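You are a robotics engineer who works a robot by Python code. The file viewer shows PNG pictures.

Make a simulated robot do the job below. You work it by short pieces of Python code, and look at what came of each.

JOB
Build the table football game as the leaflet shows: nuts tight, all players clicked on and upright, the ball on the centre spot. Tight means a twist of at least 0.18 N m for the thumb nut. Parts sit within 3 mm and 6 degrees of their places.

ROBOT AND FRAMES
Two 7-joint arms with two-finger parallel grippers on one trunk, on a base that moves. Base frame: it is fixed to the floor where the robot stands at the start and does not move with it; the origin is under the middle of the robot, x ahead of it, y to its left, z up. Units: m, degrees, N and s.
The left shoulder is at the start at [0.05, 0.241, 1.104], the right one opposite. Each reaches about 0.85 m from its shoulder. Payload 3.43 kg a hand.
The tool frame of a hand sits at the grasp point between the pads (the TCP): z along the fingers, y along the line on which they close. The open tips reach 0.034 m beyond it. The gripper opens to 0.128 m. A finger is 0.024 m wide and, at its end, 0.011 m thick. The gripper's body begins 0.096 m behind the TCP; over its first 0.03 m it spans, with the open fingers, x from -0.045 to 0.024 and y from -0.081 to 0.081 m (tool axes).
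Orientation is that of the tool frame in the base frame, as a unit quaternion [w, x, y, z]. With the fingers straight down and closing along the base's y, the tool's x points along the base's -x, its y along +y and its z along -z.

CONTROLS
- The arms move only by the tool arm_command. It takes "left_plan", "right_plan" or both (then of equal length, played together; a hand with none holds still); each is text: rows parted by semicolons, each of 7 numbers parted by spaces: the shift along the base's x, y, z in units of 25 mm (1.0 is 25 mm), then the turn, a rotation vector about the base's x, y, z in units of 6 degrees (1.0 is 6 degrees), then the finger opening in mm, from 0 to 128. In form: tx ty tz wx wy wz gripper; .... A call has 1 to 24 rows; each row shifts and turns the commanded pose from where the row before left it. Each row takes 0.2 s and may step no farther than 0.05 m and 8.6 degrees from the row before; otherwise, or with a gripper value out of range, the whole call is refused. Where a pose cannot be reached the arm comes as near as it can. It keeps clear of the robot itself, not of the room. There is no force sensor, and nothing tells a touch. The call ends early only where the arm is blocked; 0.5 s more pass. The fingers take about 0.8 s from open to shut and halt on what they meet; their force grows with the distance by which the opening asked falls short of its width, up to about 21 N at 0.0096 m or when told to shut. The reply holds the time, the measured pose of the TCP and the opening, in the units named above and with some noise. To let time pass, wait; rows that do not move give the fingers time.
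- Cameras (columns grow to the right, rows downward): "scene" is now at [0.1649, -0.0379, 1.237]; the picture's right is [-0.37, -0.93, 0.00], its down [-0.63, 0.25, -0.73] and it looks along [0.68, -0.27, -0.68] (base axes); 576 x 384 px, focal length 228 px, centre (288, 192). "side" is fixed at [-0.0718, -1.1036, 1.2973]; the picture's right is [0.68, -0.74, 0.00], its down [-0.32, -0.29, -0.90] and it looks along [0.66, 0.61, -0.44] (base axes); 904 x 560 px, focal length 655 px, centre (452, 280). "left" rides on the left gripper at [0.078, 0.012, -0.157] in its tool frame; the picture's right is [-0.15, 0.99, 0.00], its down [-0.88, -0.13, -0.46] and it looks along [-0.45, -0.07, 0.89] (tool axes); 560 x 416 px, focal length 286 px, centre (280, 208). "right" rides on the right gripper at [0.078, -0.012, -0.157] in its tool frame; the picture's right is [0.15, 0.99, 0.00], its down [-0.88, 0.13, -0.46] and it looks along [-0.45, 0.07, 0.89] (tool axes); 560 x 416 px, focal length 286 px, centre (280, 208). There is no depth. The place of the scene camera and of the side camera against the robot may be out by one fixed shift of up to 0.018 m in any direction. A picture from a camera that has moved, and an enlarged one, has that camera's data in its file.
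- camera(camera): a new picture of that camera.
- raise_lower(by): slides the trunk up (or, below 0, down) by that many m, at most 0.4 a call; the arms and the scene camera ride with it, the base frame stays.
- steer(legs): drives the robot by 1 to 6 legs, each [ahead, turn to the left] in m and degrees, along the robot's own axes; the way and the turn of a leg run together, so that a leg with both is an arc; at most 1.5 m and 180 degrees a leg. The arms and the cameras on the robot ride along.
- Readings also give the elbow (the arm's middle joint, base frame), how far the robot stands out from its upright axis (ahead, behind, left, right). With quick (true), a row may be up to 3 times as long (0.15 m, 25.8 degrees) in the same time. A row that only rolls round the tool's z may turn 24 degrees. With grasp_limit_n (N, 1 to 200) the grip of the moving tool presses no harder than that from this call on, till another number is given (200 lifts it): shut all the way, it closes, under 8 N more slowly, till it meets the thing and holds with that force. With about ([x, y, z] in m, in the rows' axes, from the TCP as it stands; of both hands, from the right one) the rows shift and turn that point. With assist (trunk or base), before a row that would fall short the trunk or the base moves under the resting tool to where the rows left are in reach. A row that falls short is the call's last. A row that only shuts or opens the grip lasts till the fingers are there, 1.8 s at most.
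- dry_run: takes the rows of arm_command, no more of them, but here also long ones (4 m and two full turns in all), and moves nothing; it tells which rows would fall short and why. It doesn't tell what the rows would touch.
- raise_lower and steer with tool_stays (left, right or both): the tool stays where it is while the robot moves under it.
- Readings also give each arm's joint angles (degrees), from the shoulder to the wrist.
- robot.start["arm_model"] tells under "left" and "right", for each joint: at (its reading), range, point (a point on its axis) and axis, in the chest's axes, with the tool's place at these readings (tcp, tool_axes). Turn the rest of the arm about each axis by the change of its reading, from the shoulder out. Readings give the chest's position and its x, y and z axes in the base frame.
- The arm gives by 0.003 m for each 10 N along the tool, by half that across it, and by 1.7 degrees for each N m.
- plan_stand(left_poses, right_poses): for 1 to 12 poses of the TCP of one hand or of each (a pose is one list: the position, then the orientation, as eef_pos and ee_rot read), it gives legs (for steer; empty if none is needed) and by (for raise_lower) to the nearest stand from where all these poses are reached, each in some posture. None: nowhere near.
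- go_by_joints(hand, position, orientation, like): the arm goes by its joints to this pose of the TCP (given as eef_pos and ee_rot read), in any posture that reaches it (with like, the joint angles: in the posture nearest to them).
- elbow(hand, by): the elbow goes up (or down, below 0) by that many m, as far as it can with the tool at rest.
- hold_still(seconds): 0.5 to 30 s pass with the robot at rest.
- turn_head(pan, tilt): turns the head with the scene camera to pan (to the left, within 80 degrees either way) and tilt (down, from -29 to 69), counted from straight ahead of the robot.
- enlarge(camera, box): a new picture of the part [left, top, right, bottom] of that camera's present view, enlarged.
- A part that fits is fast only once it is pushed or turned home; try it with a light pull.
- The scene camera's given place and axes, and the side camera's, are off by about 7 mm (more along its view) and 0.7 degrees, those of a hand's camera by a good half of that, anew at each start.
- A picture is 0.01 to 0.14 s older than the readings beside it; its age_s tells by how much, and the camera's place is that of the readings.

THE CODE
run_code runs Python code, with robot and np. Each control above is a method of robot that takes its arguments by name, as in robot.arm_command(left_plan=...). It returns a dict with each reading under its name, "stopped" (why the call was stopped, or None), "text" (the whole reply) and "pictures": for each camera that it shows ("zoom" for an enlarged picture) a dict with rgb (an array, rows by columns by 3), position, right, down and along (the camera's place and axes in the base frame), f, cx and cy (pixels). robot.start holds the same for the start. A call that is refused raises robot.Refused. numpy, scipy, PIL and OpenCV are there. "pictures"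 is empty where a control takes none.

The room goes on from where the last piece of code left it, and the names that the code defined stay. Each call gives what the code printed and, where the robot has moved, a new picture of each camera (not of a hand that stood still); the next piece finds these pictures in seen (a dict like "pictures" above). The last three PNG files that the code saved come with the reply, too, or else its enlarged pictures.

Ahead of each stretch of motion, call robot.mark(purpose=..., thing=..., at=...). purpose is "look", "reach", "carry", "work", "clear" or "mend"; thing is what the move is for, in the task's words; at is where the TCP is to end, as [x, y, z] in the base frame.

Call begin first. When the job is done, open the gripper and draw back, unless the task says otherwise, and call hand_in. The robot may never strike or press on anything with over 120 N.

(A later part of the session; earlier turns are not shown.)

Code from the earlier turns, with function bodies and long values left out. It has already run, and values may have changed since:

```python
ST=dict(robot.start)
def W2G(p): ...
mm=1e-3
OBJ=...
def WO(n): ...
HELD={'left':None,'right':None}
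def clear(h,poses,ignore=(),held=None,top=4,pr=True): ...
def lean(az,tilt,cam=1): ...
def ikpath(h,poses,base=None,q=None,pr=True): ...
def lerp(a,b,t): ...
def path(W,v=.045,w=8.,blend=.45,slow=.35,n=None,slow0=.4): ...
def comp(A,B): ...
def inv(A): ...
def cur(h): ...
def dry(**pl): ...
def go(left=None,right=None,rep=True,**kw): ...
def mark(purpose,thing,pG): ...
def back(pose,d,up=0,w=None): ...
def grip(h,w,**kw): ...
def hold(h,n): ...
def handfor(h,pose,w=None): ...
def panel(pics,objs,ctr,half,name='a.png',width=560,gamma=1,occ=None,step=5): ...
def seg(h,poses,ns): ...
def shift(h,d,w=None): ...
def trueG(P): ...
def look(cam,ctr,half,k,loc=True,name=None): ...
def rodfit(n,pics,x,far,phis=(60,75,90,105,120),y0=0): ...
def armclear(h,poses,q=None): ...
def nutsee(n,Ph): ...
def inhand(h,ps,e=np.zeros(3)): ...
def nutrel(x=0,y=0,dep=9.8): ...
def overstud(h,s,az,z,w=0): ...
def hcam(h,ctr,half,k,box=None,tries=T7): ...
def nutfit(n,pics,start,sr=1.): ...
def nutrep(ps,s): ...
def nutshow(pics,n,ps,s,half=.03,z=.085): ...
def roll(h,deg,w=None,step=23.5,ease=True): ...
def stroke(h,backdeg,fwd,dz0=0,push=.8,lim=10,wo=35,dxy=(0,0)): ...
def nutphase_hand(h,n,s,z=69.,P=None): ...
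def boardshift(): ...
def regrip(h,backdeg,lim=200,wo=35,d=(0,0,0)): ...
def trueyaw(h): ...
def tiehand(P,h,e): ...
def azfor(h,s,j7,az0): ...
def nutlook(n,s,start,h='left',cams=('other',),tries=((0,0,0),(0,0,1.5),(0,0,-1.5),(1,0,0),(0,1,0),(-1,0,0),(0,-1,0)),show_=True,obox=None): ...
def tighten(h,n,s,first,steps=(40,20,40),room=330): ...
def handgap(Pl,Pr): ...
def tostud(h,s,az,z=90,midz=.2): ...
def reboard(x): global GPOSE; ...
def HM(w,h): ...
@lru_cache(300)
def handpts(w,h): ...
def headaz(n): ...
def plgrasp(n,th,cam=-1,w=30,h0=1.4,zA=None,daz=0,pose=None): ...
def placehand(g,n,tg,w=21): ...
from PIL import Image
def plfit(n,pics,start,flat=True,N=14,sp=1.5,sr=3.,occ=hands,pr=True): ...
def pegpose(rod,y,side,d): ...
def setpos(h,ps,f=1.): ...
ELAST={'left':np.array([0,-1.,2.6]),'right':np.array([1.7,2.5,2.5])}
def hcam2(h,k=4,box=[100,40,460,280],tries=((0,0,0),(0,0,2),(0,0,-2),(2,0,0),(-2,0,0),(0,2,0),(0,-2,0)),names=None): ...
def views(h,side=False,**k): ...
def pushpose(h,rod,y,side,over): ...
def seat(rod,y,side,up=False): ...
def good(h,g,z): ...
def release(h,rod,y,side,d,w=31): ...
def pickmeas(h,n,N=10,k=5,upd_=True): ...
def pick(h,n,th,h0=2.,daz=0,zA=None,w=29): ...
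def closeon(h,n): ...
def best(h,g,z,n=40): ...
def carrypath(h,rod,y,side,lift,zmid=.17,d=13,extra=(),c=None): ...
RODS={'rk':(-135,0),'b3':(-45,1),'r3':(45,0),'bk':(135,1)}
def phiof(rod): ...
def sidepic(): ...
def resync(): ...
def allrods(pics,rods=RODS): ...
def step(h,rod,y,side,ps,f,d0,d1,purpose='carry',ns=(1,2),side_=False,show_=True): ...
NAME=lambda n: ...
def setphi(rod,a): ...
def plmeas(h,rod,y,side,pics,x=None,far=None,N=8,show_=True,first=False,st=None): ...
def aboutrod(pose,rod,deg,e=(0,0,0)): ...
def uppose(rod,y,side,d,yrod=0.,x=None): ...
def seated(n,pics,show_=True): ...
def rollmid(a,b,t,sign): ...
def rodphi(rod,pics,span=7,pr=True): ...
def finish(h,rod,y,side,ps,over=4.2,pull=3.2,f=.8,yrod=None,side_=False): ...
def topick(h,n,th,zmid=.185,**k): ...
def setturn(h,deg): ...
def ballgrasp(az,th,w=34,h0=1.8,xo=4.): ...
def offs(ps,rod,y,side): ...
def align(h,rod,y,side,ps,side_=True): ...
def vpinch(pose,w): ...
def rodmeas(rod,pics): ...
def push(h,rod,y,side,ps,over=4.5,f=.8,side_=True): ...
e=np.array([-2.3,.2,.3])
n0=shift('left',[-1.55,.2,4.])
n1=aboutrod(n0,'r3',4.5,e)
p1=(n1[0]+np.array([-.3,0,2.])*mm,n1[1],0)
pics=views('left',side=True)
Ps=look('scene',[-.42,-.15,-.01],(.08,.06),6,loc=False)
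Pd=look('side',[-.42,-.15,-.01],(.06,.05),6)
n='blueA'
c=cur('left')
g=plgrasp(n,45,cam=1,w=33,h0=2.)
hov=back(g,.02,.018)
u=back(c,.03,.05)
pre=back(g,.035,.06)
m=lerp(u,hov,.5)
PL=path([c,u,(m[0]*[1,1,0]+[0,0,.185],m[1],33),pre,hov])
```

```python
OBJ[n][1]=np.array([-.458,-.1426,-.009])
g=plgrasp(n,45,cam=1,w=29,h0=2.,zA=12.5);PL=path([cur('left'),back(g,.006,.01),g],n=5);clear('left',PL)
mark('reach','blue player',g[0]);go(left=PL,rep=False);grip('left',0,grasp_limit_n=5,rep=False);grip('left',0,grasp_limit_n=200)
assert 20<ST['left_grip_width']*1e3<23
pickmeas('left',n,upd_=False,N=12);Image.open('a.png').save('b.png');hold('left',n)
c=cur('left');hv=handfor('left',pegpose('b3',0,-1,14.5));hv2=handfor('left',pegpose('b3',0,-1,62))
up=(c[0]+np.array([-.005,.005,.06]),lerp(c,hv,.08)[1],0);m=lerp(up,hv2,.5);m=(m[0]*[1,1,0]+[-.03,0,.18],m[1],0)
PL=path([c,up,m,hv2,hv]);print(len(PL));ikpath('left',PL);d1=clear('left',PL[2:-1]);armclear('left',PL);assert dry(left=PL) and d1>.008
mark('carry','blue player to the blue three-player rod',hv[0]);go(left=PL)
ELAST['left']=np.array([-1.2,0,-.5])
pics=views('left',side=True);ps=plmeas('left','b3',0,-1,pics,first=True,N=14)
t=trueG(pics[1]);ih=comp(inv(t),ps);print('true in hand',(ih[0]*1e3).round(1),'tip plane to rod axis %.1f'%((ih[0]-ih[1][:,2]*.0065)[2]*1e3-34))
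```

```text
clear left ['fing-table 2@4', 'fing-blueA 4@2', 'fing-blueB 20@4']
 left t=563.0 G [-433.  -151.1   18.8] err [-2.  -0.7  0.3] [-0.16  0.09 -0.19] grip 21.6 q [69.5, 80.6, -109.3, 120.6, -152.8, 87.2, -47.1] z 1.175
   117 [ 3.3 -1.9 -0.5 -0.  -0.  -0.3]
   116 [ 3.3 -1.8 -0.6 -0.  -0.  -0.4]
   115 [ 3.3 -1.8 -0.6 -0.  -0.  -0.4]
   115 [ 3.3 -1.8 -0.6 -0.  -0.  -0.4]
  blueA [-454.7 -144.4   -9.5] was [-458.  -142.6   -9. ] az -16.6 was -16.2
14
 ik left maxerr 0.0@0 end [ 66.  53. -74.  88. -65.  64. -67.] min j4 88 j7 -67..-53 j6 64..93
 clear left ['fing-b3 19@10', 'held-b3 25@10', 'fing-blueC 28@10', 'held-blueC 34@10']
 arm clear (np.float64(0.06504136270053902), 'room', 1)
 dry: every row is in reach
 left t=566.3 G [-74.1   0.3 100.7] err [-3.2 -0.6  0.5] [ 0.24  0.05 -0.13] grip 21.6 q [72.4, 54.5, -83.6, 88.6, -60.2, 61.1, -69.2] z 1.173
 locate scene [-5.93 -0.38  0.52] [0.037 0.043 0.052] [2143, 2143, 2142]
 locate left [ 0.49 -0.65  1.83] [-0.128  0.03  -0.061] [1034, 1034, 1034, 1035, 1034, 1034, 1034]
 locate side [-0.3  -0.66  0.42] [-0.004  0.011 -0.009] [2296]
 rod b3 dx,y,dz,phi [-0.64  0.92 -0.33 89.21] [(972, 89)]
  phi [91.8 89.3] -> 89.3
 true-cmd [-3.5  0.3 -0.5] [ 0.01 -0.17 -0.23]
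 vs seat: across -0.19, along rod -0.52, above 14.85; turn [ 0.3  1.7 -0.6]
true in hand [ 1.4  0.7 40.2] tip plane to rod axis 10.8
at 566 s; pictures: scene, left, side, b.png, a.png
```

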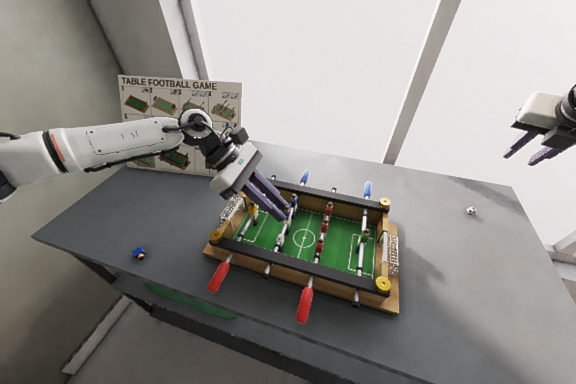

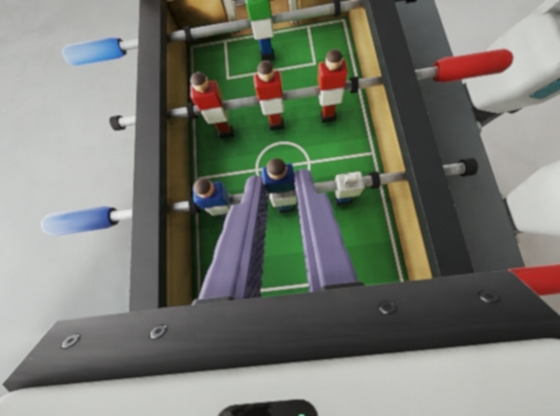

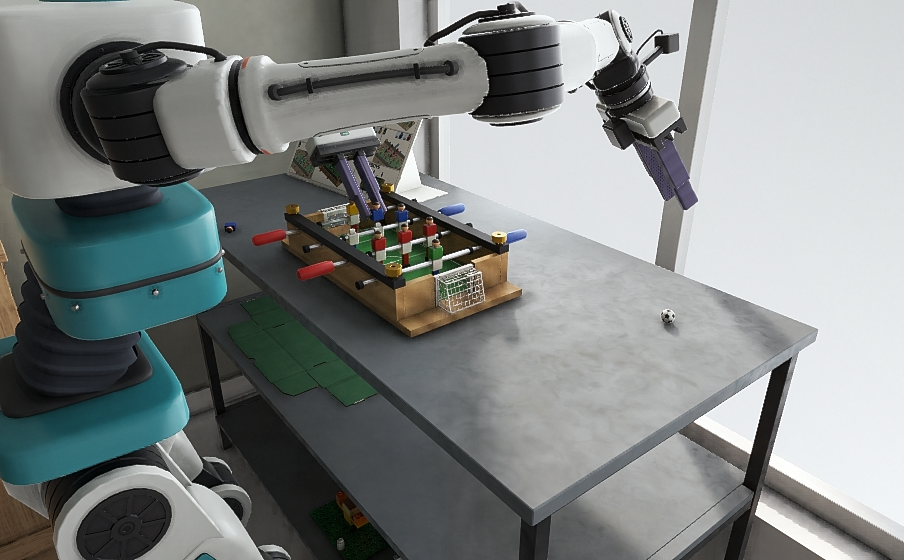

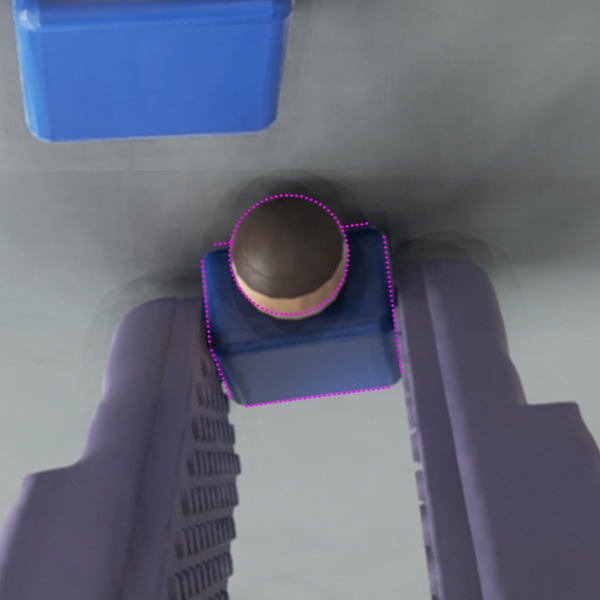

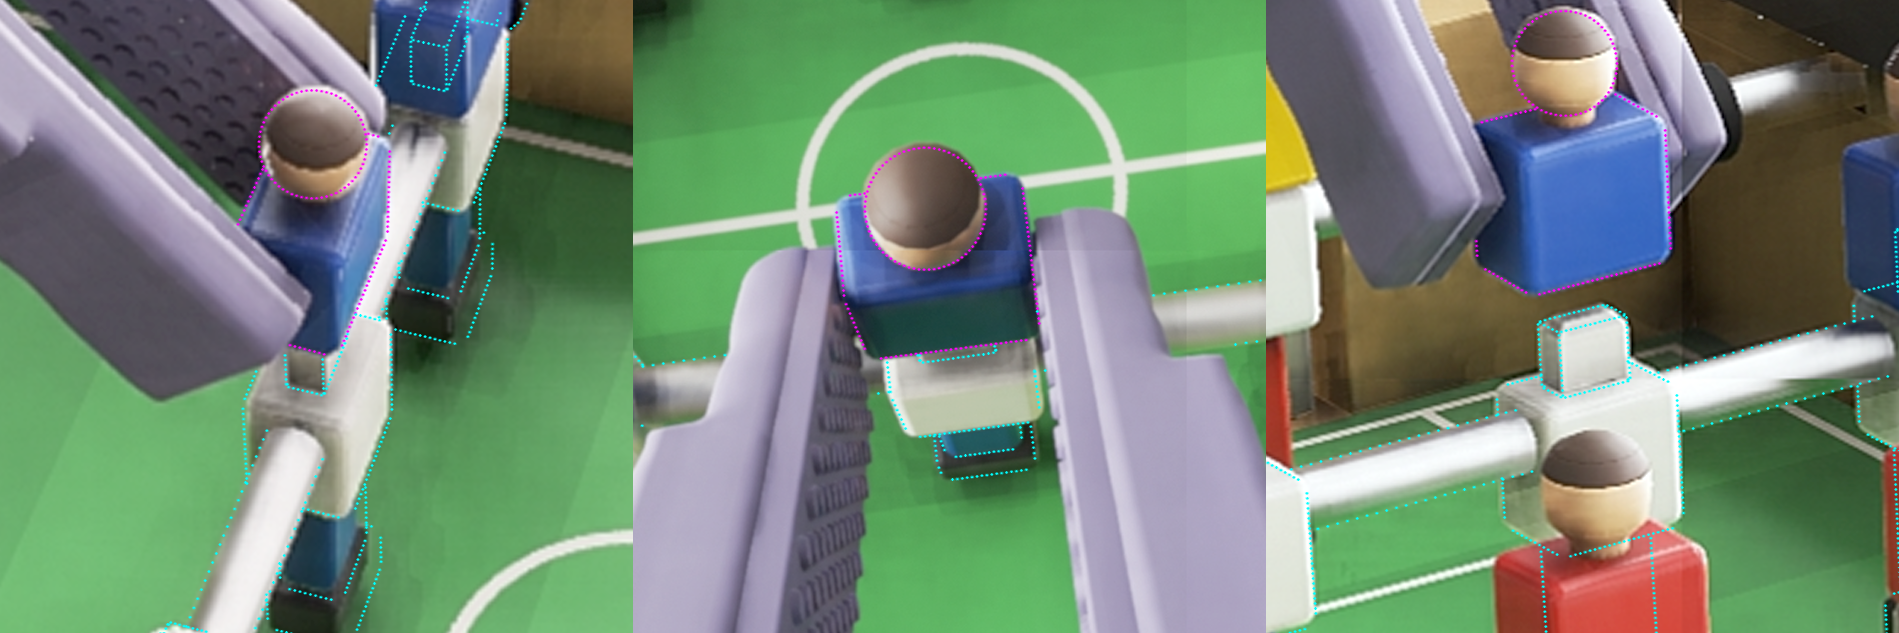

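```python
def rodmeas(rod,pics):
    ph=phiof(rod);fx=[P for P in pics if P['cam'] in('scene','side')]
    if rod=='r3' or len(fx)<2: fx=pics
    v=rodfit(rod,fx,*RODS[rod],phis=(ph,),y0=OBJ[rod][1][1]*1e3);setphi(rod,ph)
    E=[rodphi(rod,[P],pr=False) for P in pics if P['cam']!='side'];a=np.median(E+[v[3]]) if rod=='r3' else (E[0]+np.median(E+[v[3]]))/2;print('  phi',np.round(E,1),'-> %.1f'%a);setphi(rod,a)
setphi('b3',92);ps=plmeas('left','b3',0,-1,pics,st=ps,show_=False)
ps=align('left','b3',0,-1,ps)
```

```text
rod b3 dx,y,dz,phi [-0.43  0.84 -0.21 91.99] [(649, 92)]
  phi [92.  89.5] -> 92.0
 true-cmd [-3.5  0.3 -0.5] [ 0.01 -0.17 -0.23]
 vs seat: across -1.39, along rod -0.47, above 14.70; turn [ 0.2 -1.1 -0.8]
 left t=567.0 G [-72.5   0.9  94.7] err [-2.4 -0.3  0.2] [ 0.24  0.32 -0.13] grip 21.6 q [72.0, 54.0, -83.7, 88.2, -60.5, 60.8, -69.4] z 1.173
 locate scene [-6.1  -0.36  0.56] [0.035 0.028 0.048] [2142, 2142, 2143]
 locate left [-0.59  0.4   0.83] [-0.036  0.099  0.124] [985, 985, 985, 985, 985, 986, 985]
 locate side [-0.3  -0.65  0.43] [-0.005  0.011 -0.009] [2290]
 rod b3 dx,y,dz,phi [-0.44  0.84 -0.21 91.95] [(639, 92)]
  phi [92.  89.5] -> 92.0
 true-cmd [-2.8  0.3  0.3] [-0.02  0.23 -0.29]
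 vs seat: across 0.05, along rod -0.17, above 10.17; turn [-0.   0.5  0.3]
 left t=568.0 G [-71.8   1.1  88.9] err [-1.4 -0.2  0.9] [ 0.09  0.32 -0.18] grip 21.6 q [71.3, 53.7, -83.7, 87.8, -60.6, 60.3, -70.1] z 1.173
 locate scene [-6.09 -0.39  0.55] [0.036 0.033 0.05 ] [2140, 2138, 2139]
 locate left [0.08 0.36 0.24] [-0.125  0.113 -0.001] [939, 939, 939, 939, 939, 939, 939]
 locate side [-0.28 -0.66  0.42] [-0.005  0.011 -0.008] [2280]
 rod b3 dx,y,dz,phi [-0.24  0.71 -0.25 94.92] [(627, 95)]
  phi [95.  92.5] -> 94.9
 true-cmd [-2.4  0.1 -0. ] [ 0.    0.2  -0.31]
 vs seat: across -0.31, along rod -0.06, above 3.34; turn [ 0.2 -2.4  0.7]
at 568 s; pictures: scene, left, side, a.png
```

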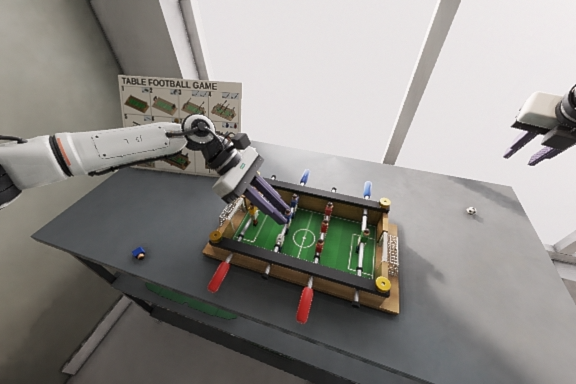

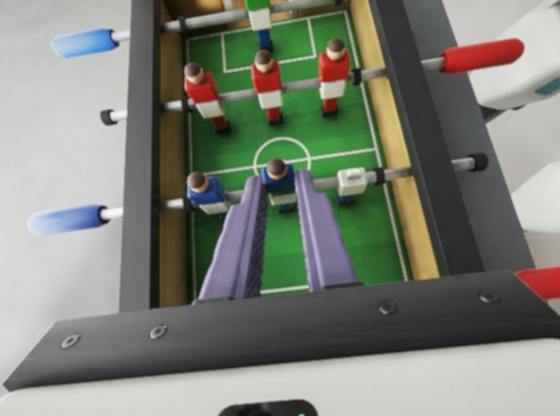

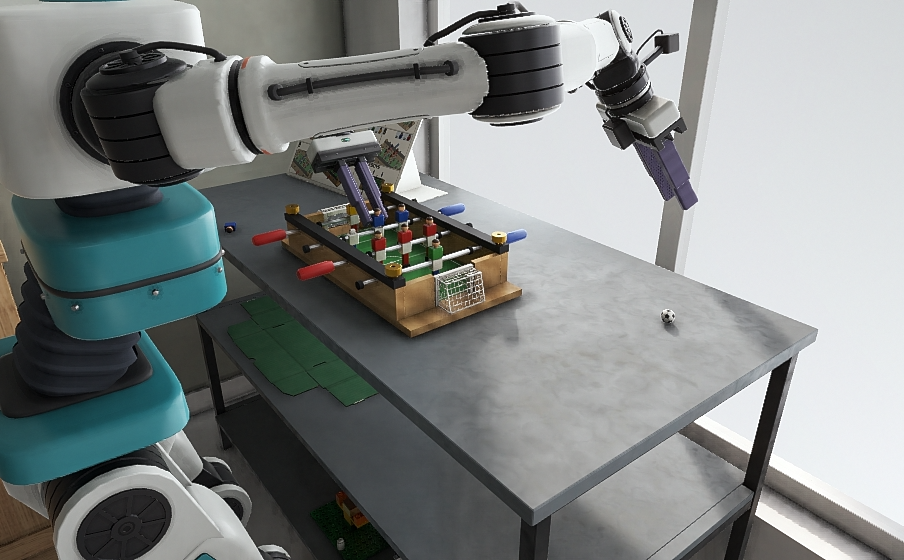

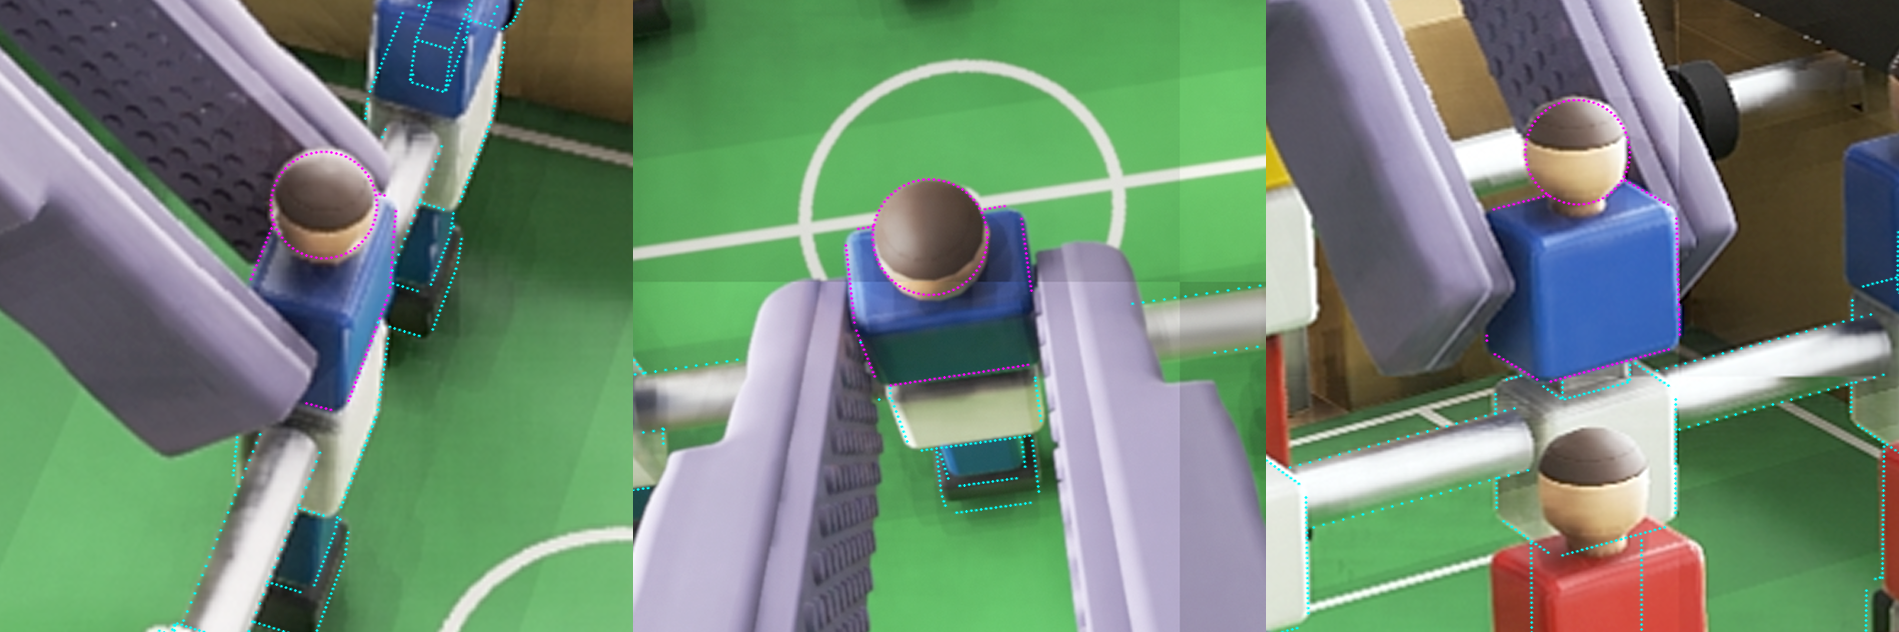

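```python
setphi('b3',93.6)
ps,e0=push('left','b3',0,-1,ps);print(e0,ELAST['left'])
```

```text
left t=568.9 G [-71.5   1.3  86. ] err [-3.5 -0.1  5.2] [ 0.02 -0.25 -0.26] grip 21.6 q [71.7, 53.1, -84.3, 87.6, -61.7, 60.5, -69.0] z 1.174
 locate scene [-5.81 -0.43  0.43] [0.043 0.048 0.051] [2130, 2130, 2129]
 locate left [0.25 0.95 0.04] [-0.136  0.075  0.027] [915, 915, 915, 915, 913, 916, 914]
 locate side [-0.27 -0.67  0.41] [-0.004  0.011 -0.007] [2272]
 rod b3 dx,y,dz,phi [ 0.49  0.97 -0.27 95.76] [(604, 96)]
  phi [95.1 92.6] -> 95.1
 true-cmd [-3.8  0.4  4.2] [-0.14 -0.23 -0.34]
 vs seat: across -0.57, along rod -0.13, above -0.31; turn [-0.1 -1.1 -1. ]
[-2.4262  0.0651 -0.027 ] [-3.7666  0.4019  4.2153]
at 569 s; pictures: scene, side, a.png
```

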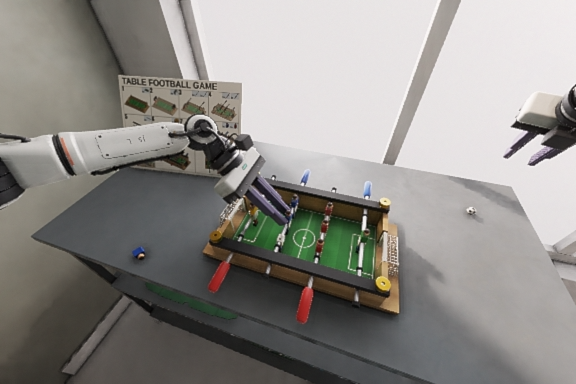

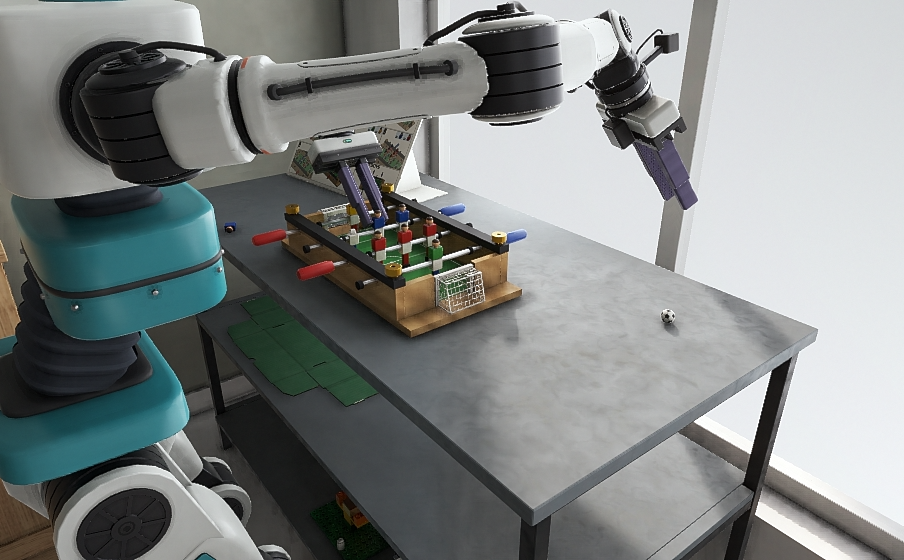

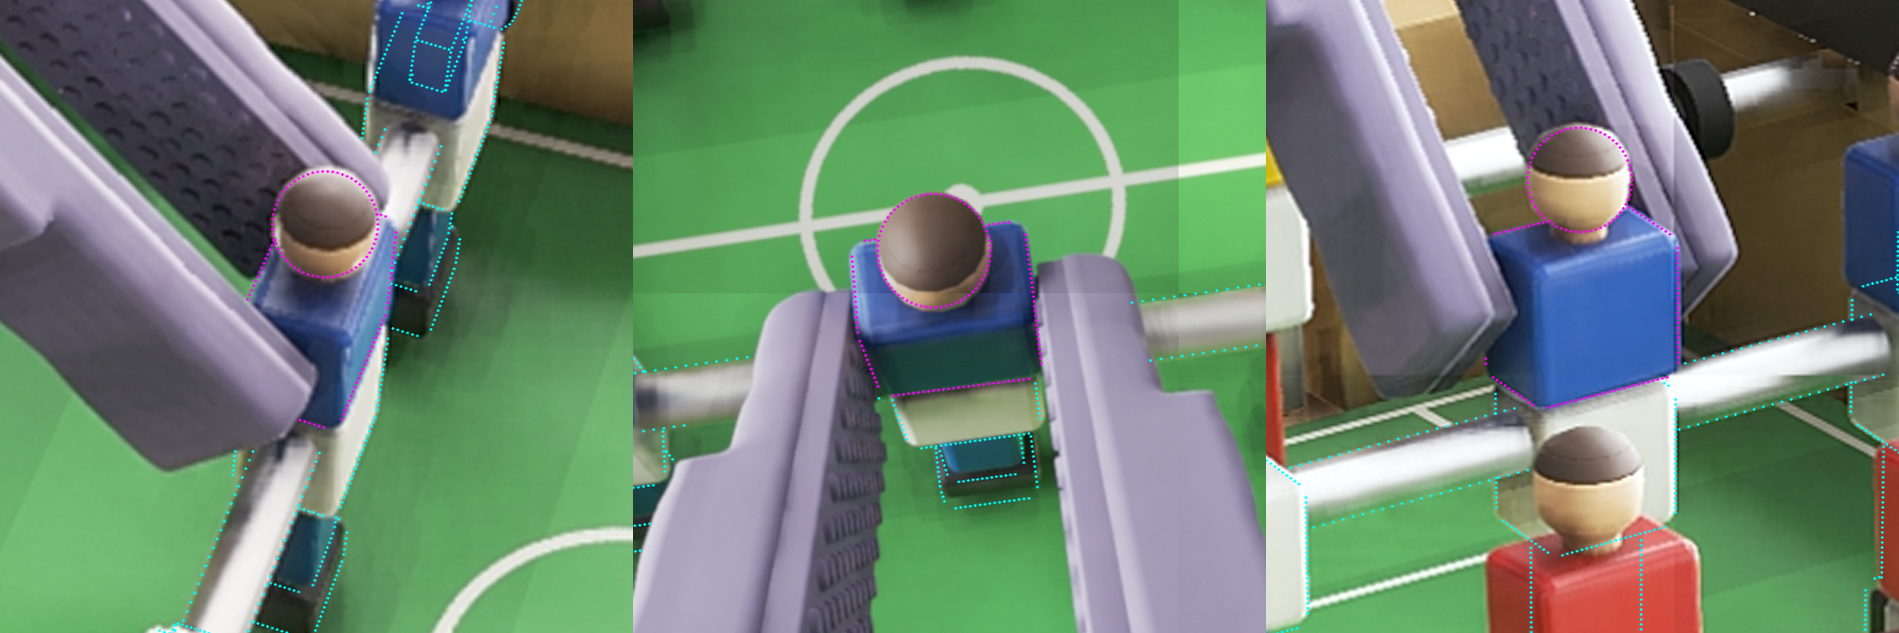

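```python
def ease(h,rod,y,side,e0,deg,dy=0,pull=2.):
    n=HELD[h][0];d=ELAST[h]-e0;n0=shift(h,[d[0],dy,d[2]]);n1=aboutrod(n0,rod,deg,e0);p1=(n1[0]+np.array([side*.3,0,pull])*mm,n1[1],0)
    mark('work','turn the players upright and try the '+NAME(n)+' with a light pull',p1[0]);go(**{h:seg(h,[n0,n1,p1],[2,2,1])});ELAST[h]=e0-[0,0,1.4];setphi(rod,phiof(rod)+deg*(1 if RODS[rod][1] else -1))
    pics=views(h,side=True);return plmeas(h,rod,y,side,pics,st=pegpose(rod,y,side,0),N=12)
ps=ease('left','b3',0,-1,e0,-4.2,dy=-.4)
```

```text
left t=570.2 G [-74.1   0.5  83.6] err [-1.9 -0.5 -1.4] [-0.04  0.26 -0.15] grip 21.6 q [68.9, 54.0, -82.3, 86.2, -57.8, 60.1, -73.7] z 1.172
 locate scene [-6.23 -0.27  0.56] [0.031 0.023 0.054] [2143, 2142, 2144]
 locate left [1.01 0.27 0.09] [-0.132  0.056 -0.038] [963, 963, 963, 964, 962, 963, 963]
 locate side [-0.27 -0.67  0.41] [-0.004  0.011 -0.008] [2284]
 rod b3 dx,y,dz,phi [ 0.11  0.32 -0.23 91.02] [(605, 91)]
  phi [87.9 88.4] -> 88.1
 true-cmd [-2.5  0.3 -1.8] [-0.21  0.02 -0.27]
 vs seat: across -0.05, along rod -0.08, above -0.26; turn [-0.2  1.4  0.1]
at 570 s; pictures: scene, left, side, a.png
```

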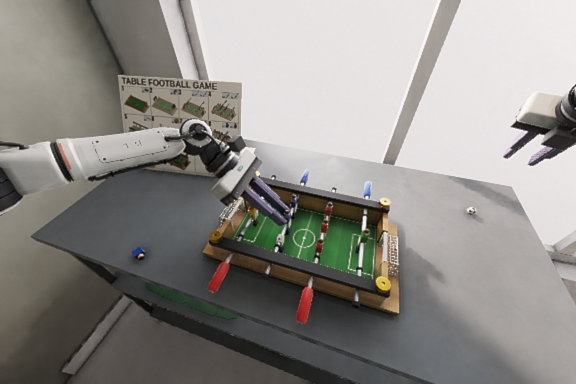

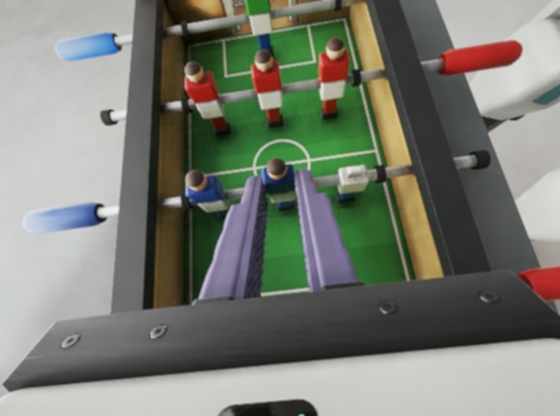

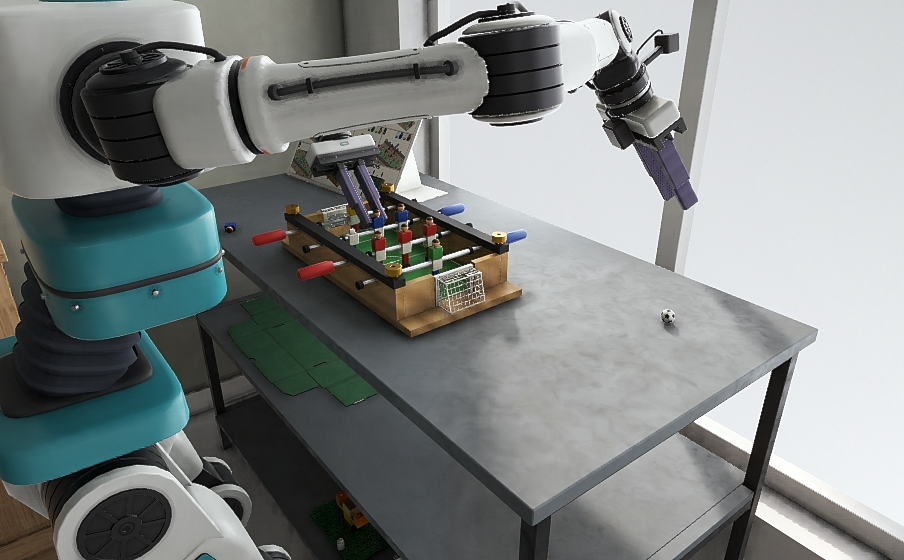

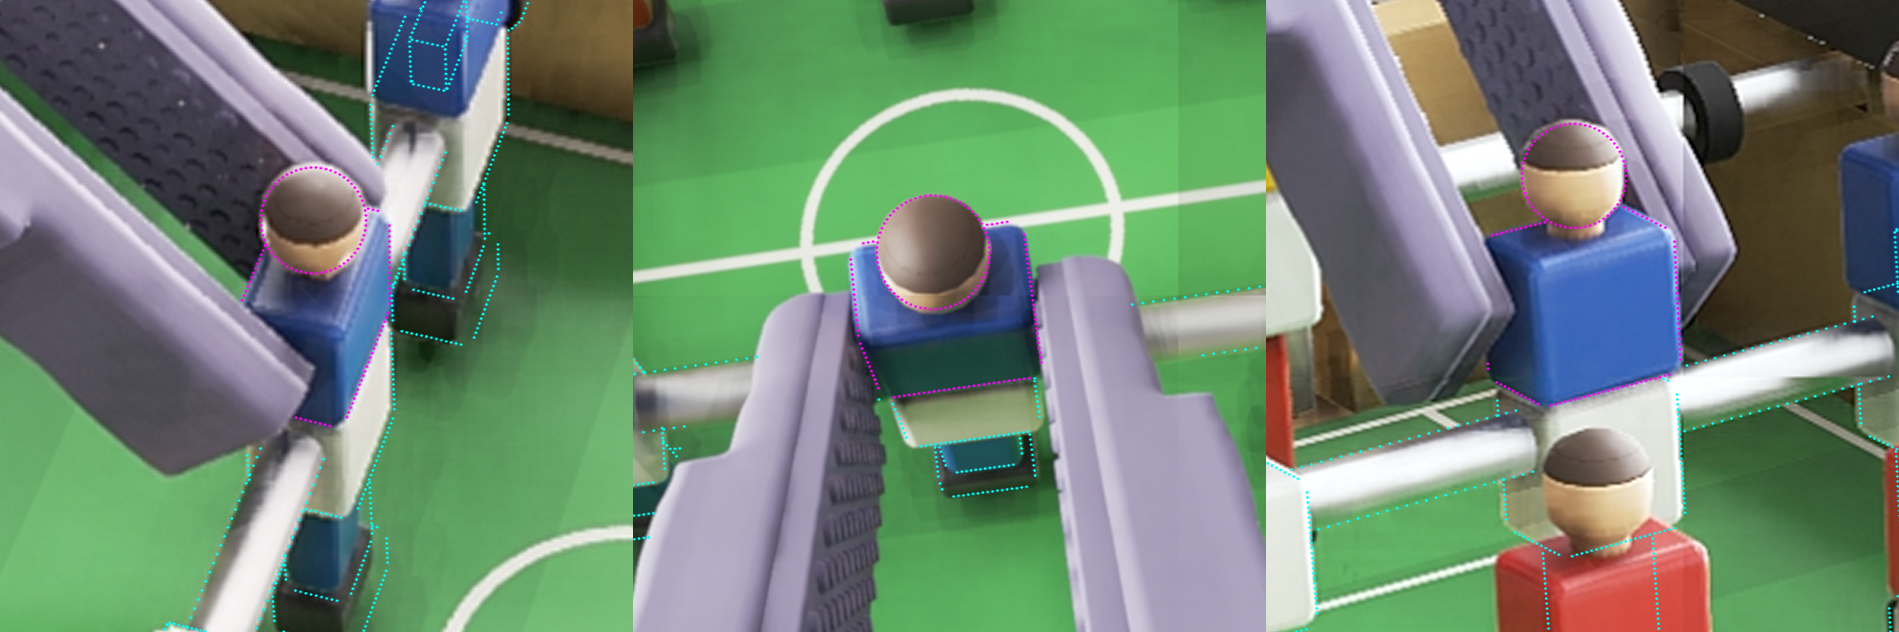

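```python
setphi('b3',91);p1=shift('left',[-.1,0,.9])
mark('work','light pull on the blue player',p1[0]);go(left=[p1]);ELAST['left']=np.array([-2.5,.3,-2])
pics=views('left',side=True);ps=plmeas('left','b3',0,-1,pics,st=pegpose('b3',0,-1,0))
```

```text
left t=570.5 G [-75.4   0.5  84.6] err [-3.1 -0.5 -1.3] [-0.2   0.39 -0.22] grip 21.6 q [69.1, 54.1, -82.3, 86.5, -57.9, 60.2, -73.4] z 1.171
 locate scene [-6.27 -0.36  0.61] [0.033 0.026 0.051] [2148, 2145, 2146]
 locate left [ 0.21 -0.44  0.28] [-0.2    0.054  0.045] [966, 966, 966, 968, 967, 966, 967]
 locate side [-0.29 -0.68  0.41] [-0.004  0.011 -0.008] [2282]
 rod b3 dx,y,dz,phi [-0.27 -0.14  0.57 91.03] [(606, 91)]
  phi [88.  88.5] -> 88.2
 true-cmd [-2.6 -0.  -1.8] [-0.18  0.17 -0.28]
 vs seat: across -1.16, along rod 0.45, above -0.26; turn [0.5 4.  1.6]
at 571 s; pictures: scene, side, a.png
```

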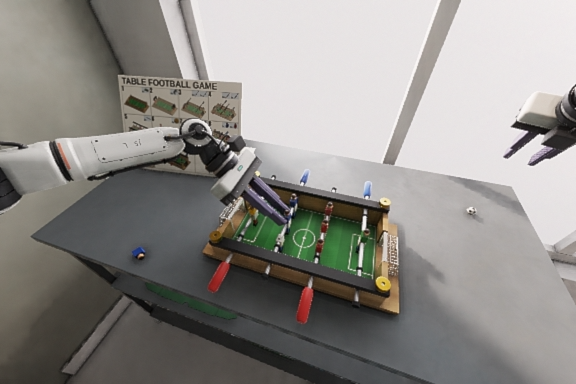

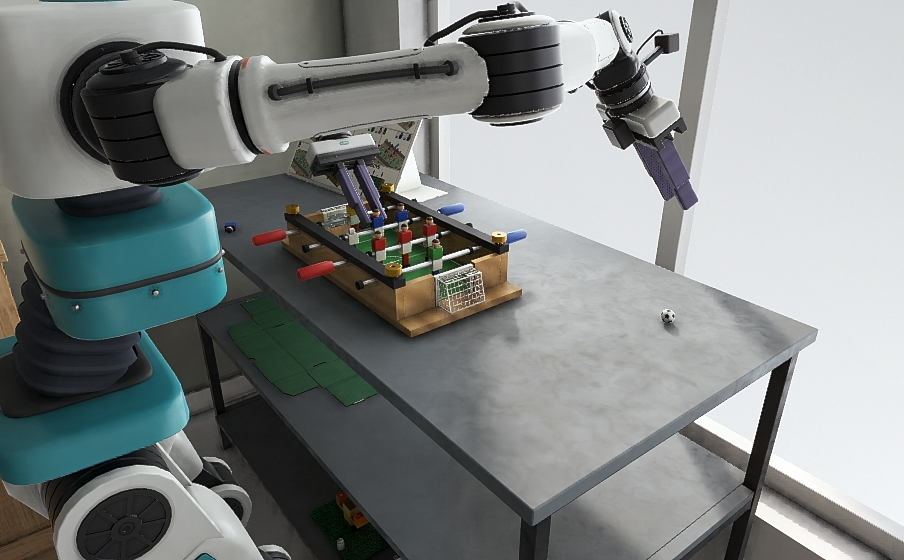

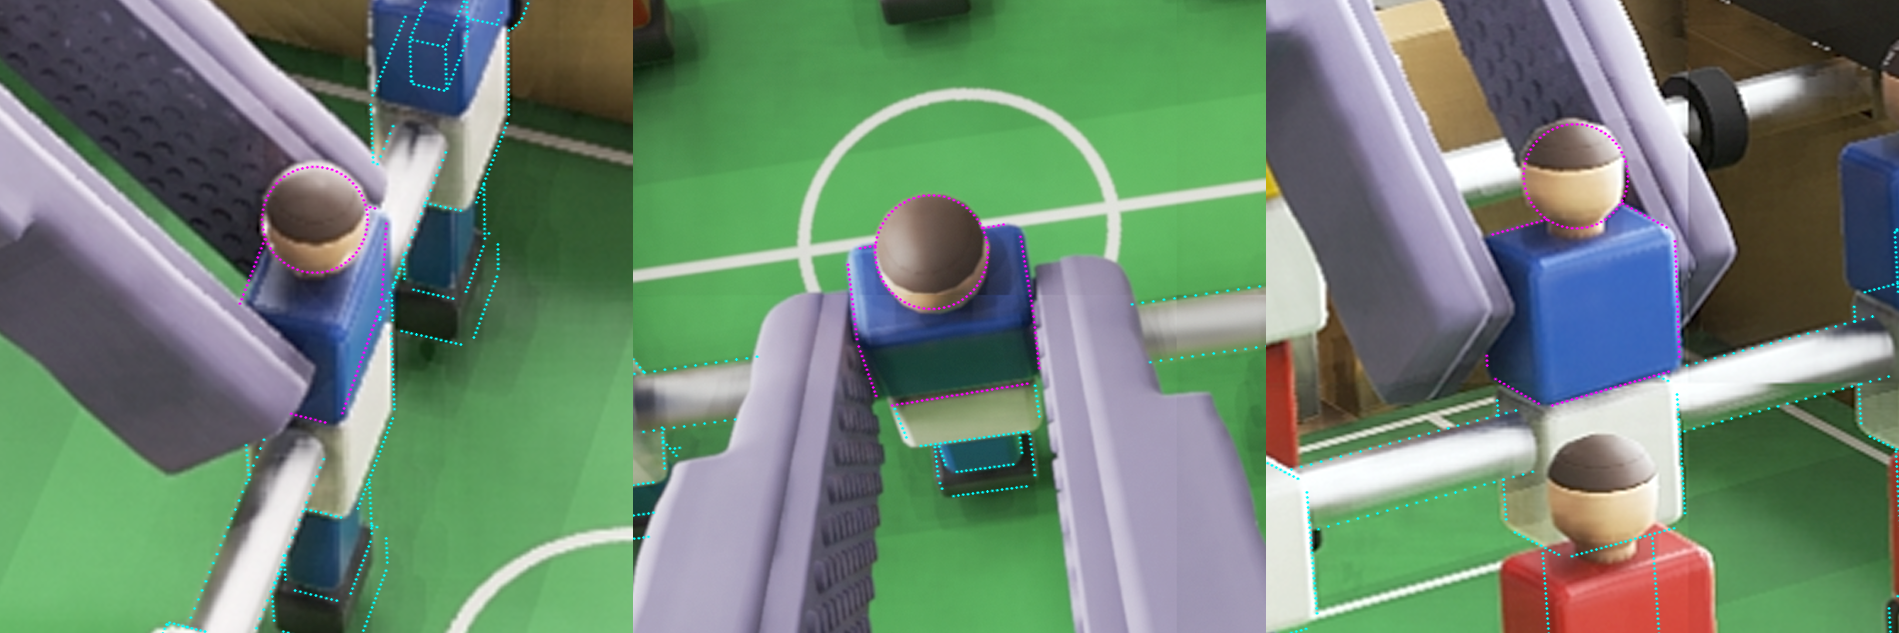

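```python
setphi('b3',91)
mark('clear','blue player',cur('left')[0])
release('left','b3',0,-1,[.3,.1,-1.9])
n='blueB';OBJ[n][1]=OBJ[n][1]+np.array([.5,0,0])*mm
for th in(45,40):
    c=cur('left');g=plgrasp(n,th,cam=1,w=33,h0=2.,zA=plgrasp.__defaults__ and (12.5 if th==45 else 14.2));hov=back(g,0,.024);u=back(c,.03,.05)
    pre=(g[0]+np.array([-.035,.04,.08]),lean(headaz(n),th-18,1),33);m=lerp(u,pre,.55)
    PL=path([c,u,(m[0]*[1,1,0]+[0,0,.18],m[1],33),pre,hov]);print(th,len(PL));Q,E=ikpath('left',PL+[g]);print(np.degrees(Q[-6:]).round(0));clear('left',PL+[g],top=6);armclear('left',PL+[g]);dry(left=PL+[g])
    ph=comp(seat('b3',-54.1,-1),comp(inv(OBJ[n][1:]),g[:2]))+(22,);clear('left',[ph],top=5)
Image.new('RGB',(8,8)).save('t.png')
```

```text
left t=571.6 G [-72.4   2.   85.4] err [-0.5  1.   1.4] [ 0.09  0.01 -0.2 ] grip 30.6 q [68.8, 54.0, -82.1, 86.1, -57.5, 60.2, -74.0] z 1.172
45 15
 ik left maxerr 0.4@15 end [  76.   78. -122.  132. -161.   91.  -44.] min j4 88 j7 -79..-44 j6 63..94
[[  76.   89.  -85.  123. -117.   85.  -79.]
 [  70.   91.  -88.  128. -130.   83.  -73.]
 [  63.   89.  -91.  133. -145.   86.  -63.]
 [  57.   85.  -93.  135. -155.   91.  -55.]
 [  54.   82.  -94.  135. -161.   94.  -51.]
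 [  76.   78. -122.  132. -161.   91.  -44.]]
 clear left ['fing-table 2@15', 'fing-blueB 6@15', 'fing-blueA 7@0', 'fing-b3 15@0', 'fing-blueC 17@0', 'fing-yellow 33@0']
 arm clear (np.float64(0.05229864990666418), 'room', 11)
 dry: every row is in reach
 clear left ['fing-b3 1@0', 'fing-rail2 14@0', 'fing-blueA 15@0', 'fing-board 18@0', 'fing-yellow 24@0']
40 15
 ik left maxerr 0.1@14 end [  51.   83.  -92.  132. -157.   88.  -52.] min j4 87 j7 -83..-52 j6 63..90
[[  75.   90.  -84.  120. -113.   84.  -83.]
 [  70.   92.  -86.  126. -125.   81.  -77.]
 [  64.   90.  -89.  131. -138.   83.  -67.]
 [  58.   87.  -90.  134. -148.   86.  -59.]
 [  55.   85.  -91.  135. -154.   89.  -55.]
 [  51.   83.  -92.  132. -157.   88.  -52.]]
 clear left ['fing-table 2@15', 'fing-blueB 6@15', 'fing-blueA 6@0', 'fing-b3 14@0', 'fing-blueC 17@0', 'fing-yellow 31@0']
 arm clear (np.float64(0.04777323620305253), 'room', 11)
 dry: every row is in reach
 clear left ['fing-b3 1@0', 'fing-rail2 14@0', 'fing-blueA 15@0', 'fing-board 17@0', 'fing-yellow 21@0']
at 572 s; pictures: scene, left, side, t.png
```

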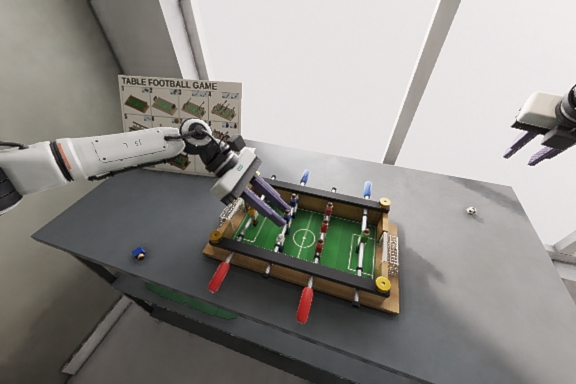

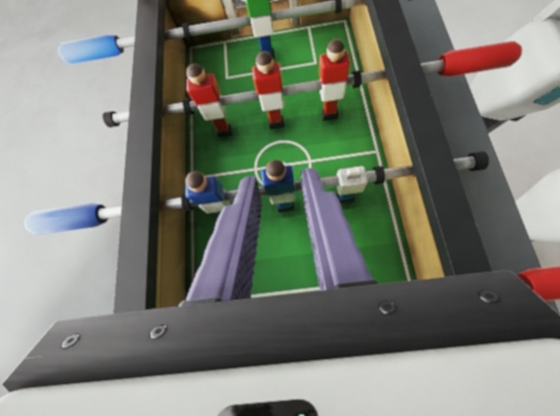

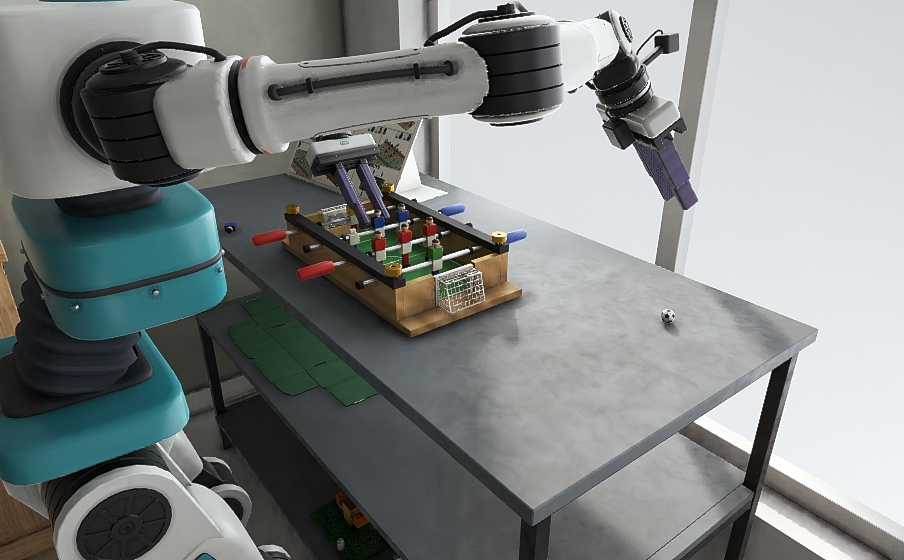

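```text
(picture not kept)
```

```python
mark('reach','blue player',hov[0]);go(left=PL)
ps=pickmeas('left',n,upd_=False,N=14);print(W2G(ST['left_elbow'])*1e3)
```

```text
left t=575.1 G [-370.5 -169.2   43.2] err [-2.2 -1.1 -0.5] [-0.15  0.04 -0.17] grip 32.4 q [62.9, 84.9, -101.0, 134.4, -154.6, 87.9, -53.7] z 1.177
   119 [ 1.6 -0.5  0.   0.  -0.   0.5]
   119 [ 1.7 -0.5  0.1  0.  -0.   0.5]
   119 [ 1.6 -0.5  0.   0.  -0.   0.5]
   119 [ 1.6 -0.5  0.1  0.  -0.   0.5]
  blueB [-390.4 -156.    -9. ] was [-392.  -155.5   -9. ] az -27.6 was -28.1
[-452.7313 -402.3409  355.9626]
at 575 s; pictures: scene, left, side, a.png
```

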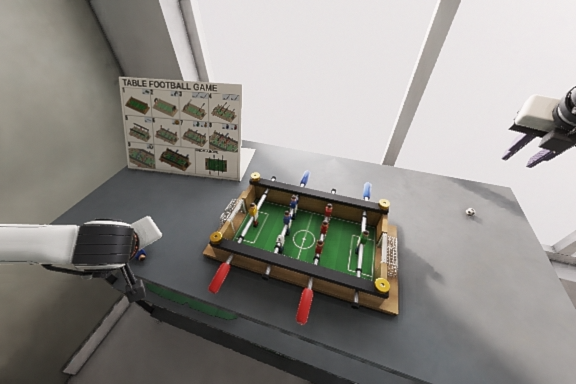

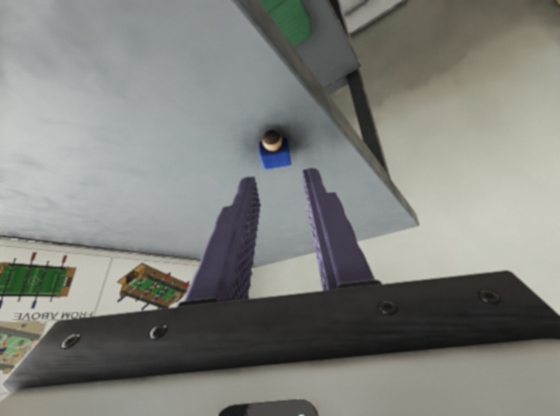

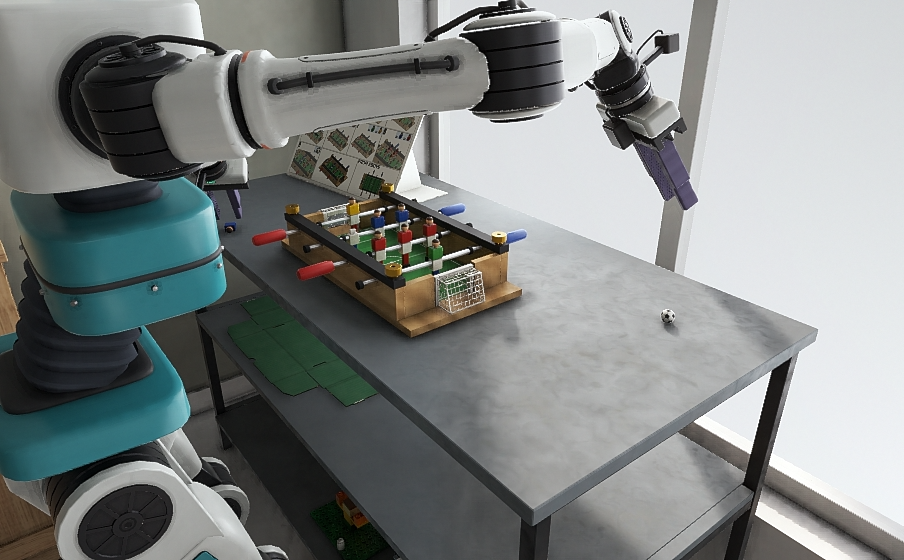

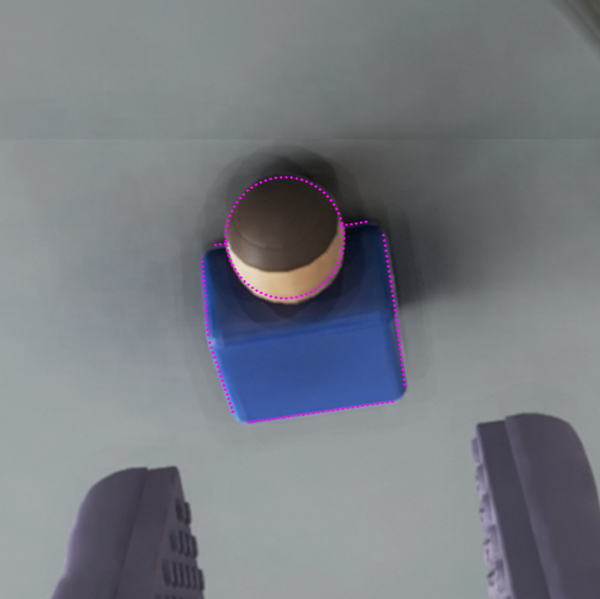

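```python
OBJ[n][1]=np.array([-.3915,-.1557,-.009])
g=plgrasp(n,40,cam=1,w=29,h0=2.,zA=14.4);PL=path([cur('left'),g],n=4);assert dry(left=PL)
mark('reach','blue player',g[0]);go(left=PL,rep=False);grip('left',0,grasp_limit_n=5,rep=False);grip('left',0,grasp_limit_n=200)
assert 20<ST['left_grip_width']*1e3<23
pickmeas('left',n,upd_=False,N=12);Image.open('a.png').save('b.png');hold('left',n)
c=cur('left');hv=handfor('left',pegpose('b3',-54.1,-1,14.5));hv2=handfor('left',pegpose('b3',-54.1,-1,62))
up=(c[0]+np.array([-.02,.025,.065]),lean(headaz(n),27,1),0);m=lerp(up,hv2,.5);m=(m[0]*[1,1,0]+[-.03,.01,.18],m[1],0)
PL=path([c,up,m,hv2,hv]);print(len(PL));ikpath('left',PL);d1=clear('left',PL[2:-1]);d0=clear('left',PL[:2]);armclear('left',PL);assert dry(left=PL) and d1>.008 and d0>.001
mark('carry','blue player to the blue three-player rod',hv[0]);go(left=PL)
ELAST['left']=np.array([-2.5,0,-.5])
pics=views('left',side=True);ps=plmeas('left','b3',-54.1,-1,pics,first=True,N=14)
t=trueG(pics[1]);ih=comp(inv(t),ps);print('true in hand',(ih[0]*1e3).round(1),'tip plane to rod axis %.1f'%((ih[0]-ih[1][:,2]*.0065)[2]*1e3-34))
```

```text
dry: every row is in reach
 left t=577.7 G [-369.  -170.2   21.8] err [-1.4 -1.8  2.1] [-0.02  0.05 -0.32] grip 21.7 q [61.4, 83.2, -102.7, 132.5, -156.9, 86.6, -51.5] z 1.171
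   114 [ 2.1 -2.  -0.6 -0.  -0.   0.1]
   113 [ 2.  -2.  -0.6 -0.  -0.   0. ]
   112 [ 2.2 -2.1 -0.5 -0.  -0.   0. ]
   112 [ 2.2 -2.1 -0.5 -0.  -0.   0. ]
  blueB [-389.5 -157.7   -9.6] was [-391.5 -155.7   -9. ] az -28.1 was -28.1
14
 ik left maxerr 0.1@0 end [ 58.  63. -71. 100. -60.  58. -70.] min j4 100 j7 -77..-60 j6 58..90
 clear left ['fing-b3 20@10', 'held-b3 26@10', 'fing-blueA 28@10', 'fing-rail2 31@10']
 clear left ['held-table 24@0', 'fing-table 26@0']
 arm clear (np.float64(0.050128853658918573), 'room', 1)
 dry: every row is in reach
 left t=581.0 G [-75.1 -54.4  98.6] err [-2.  -0.2 -0.2] [ 0.14  0.03 -0.04] grip 21.7 q [66.4, 64.0, -81.1, 100.4, -55.5, 55.8, -72.3] z 1.167
 locate scene [-5.82 -0.37  0.8 ] [0.04  0.063 0.049] [2223, 2224, 2222]
 locate left [-0.12 -0.12  0.97] [-0.012  0.096  0.034] [1040, 1041, 1043, 1041, 1042, 1042, 1041]
 locate side [-0.3  -0.78  0.36] [ 0.002  0.01  -0.005] [2357]
 rod b3 dx,y,dz,phi [-0.13  1.68 -0.23 90.94] [(586, 91)]
  phi [91. 88.] -> 91.0
 true-cmd [-2.6  1.  -0.1] [-0.02 -0.07 -0.15]
 vs seat: across -1.22, along rod -1.63, above 15.57; turn [-0.1  0.4  0.1]
true in hand [-0.6  0.7 39.9] tip plane to rod axis 10.0
at 581 s; pictures: scene, left, side, b.png, a.png
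```

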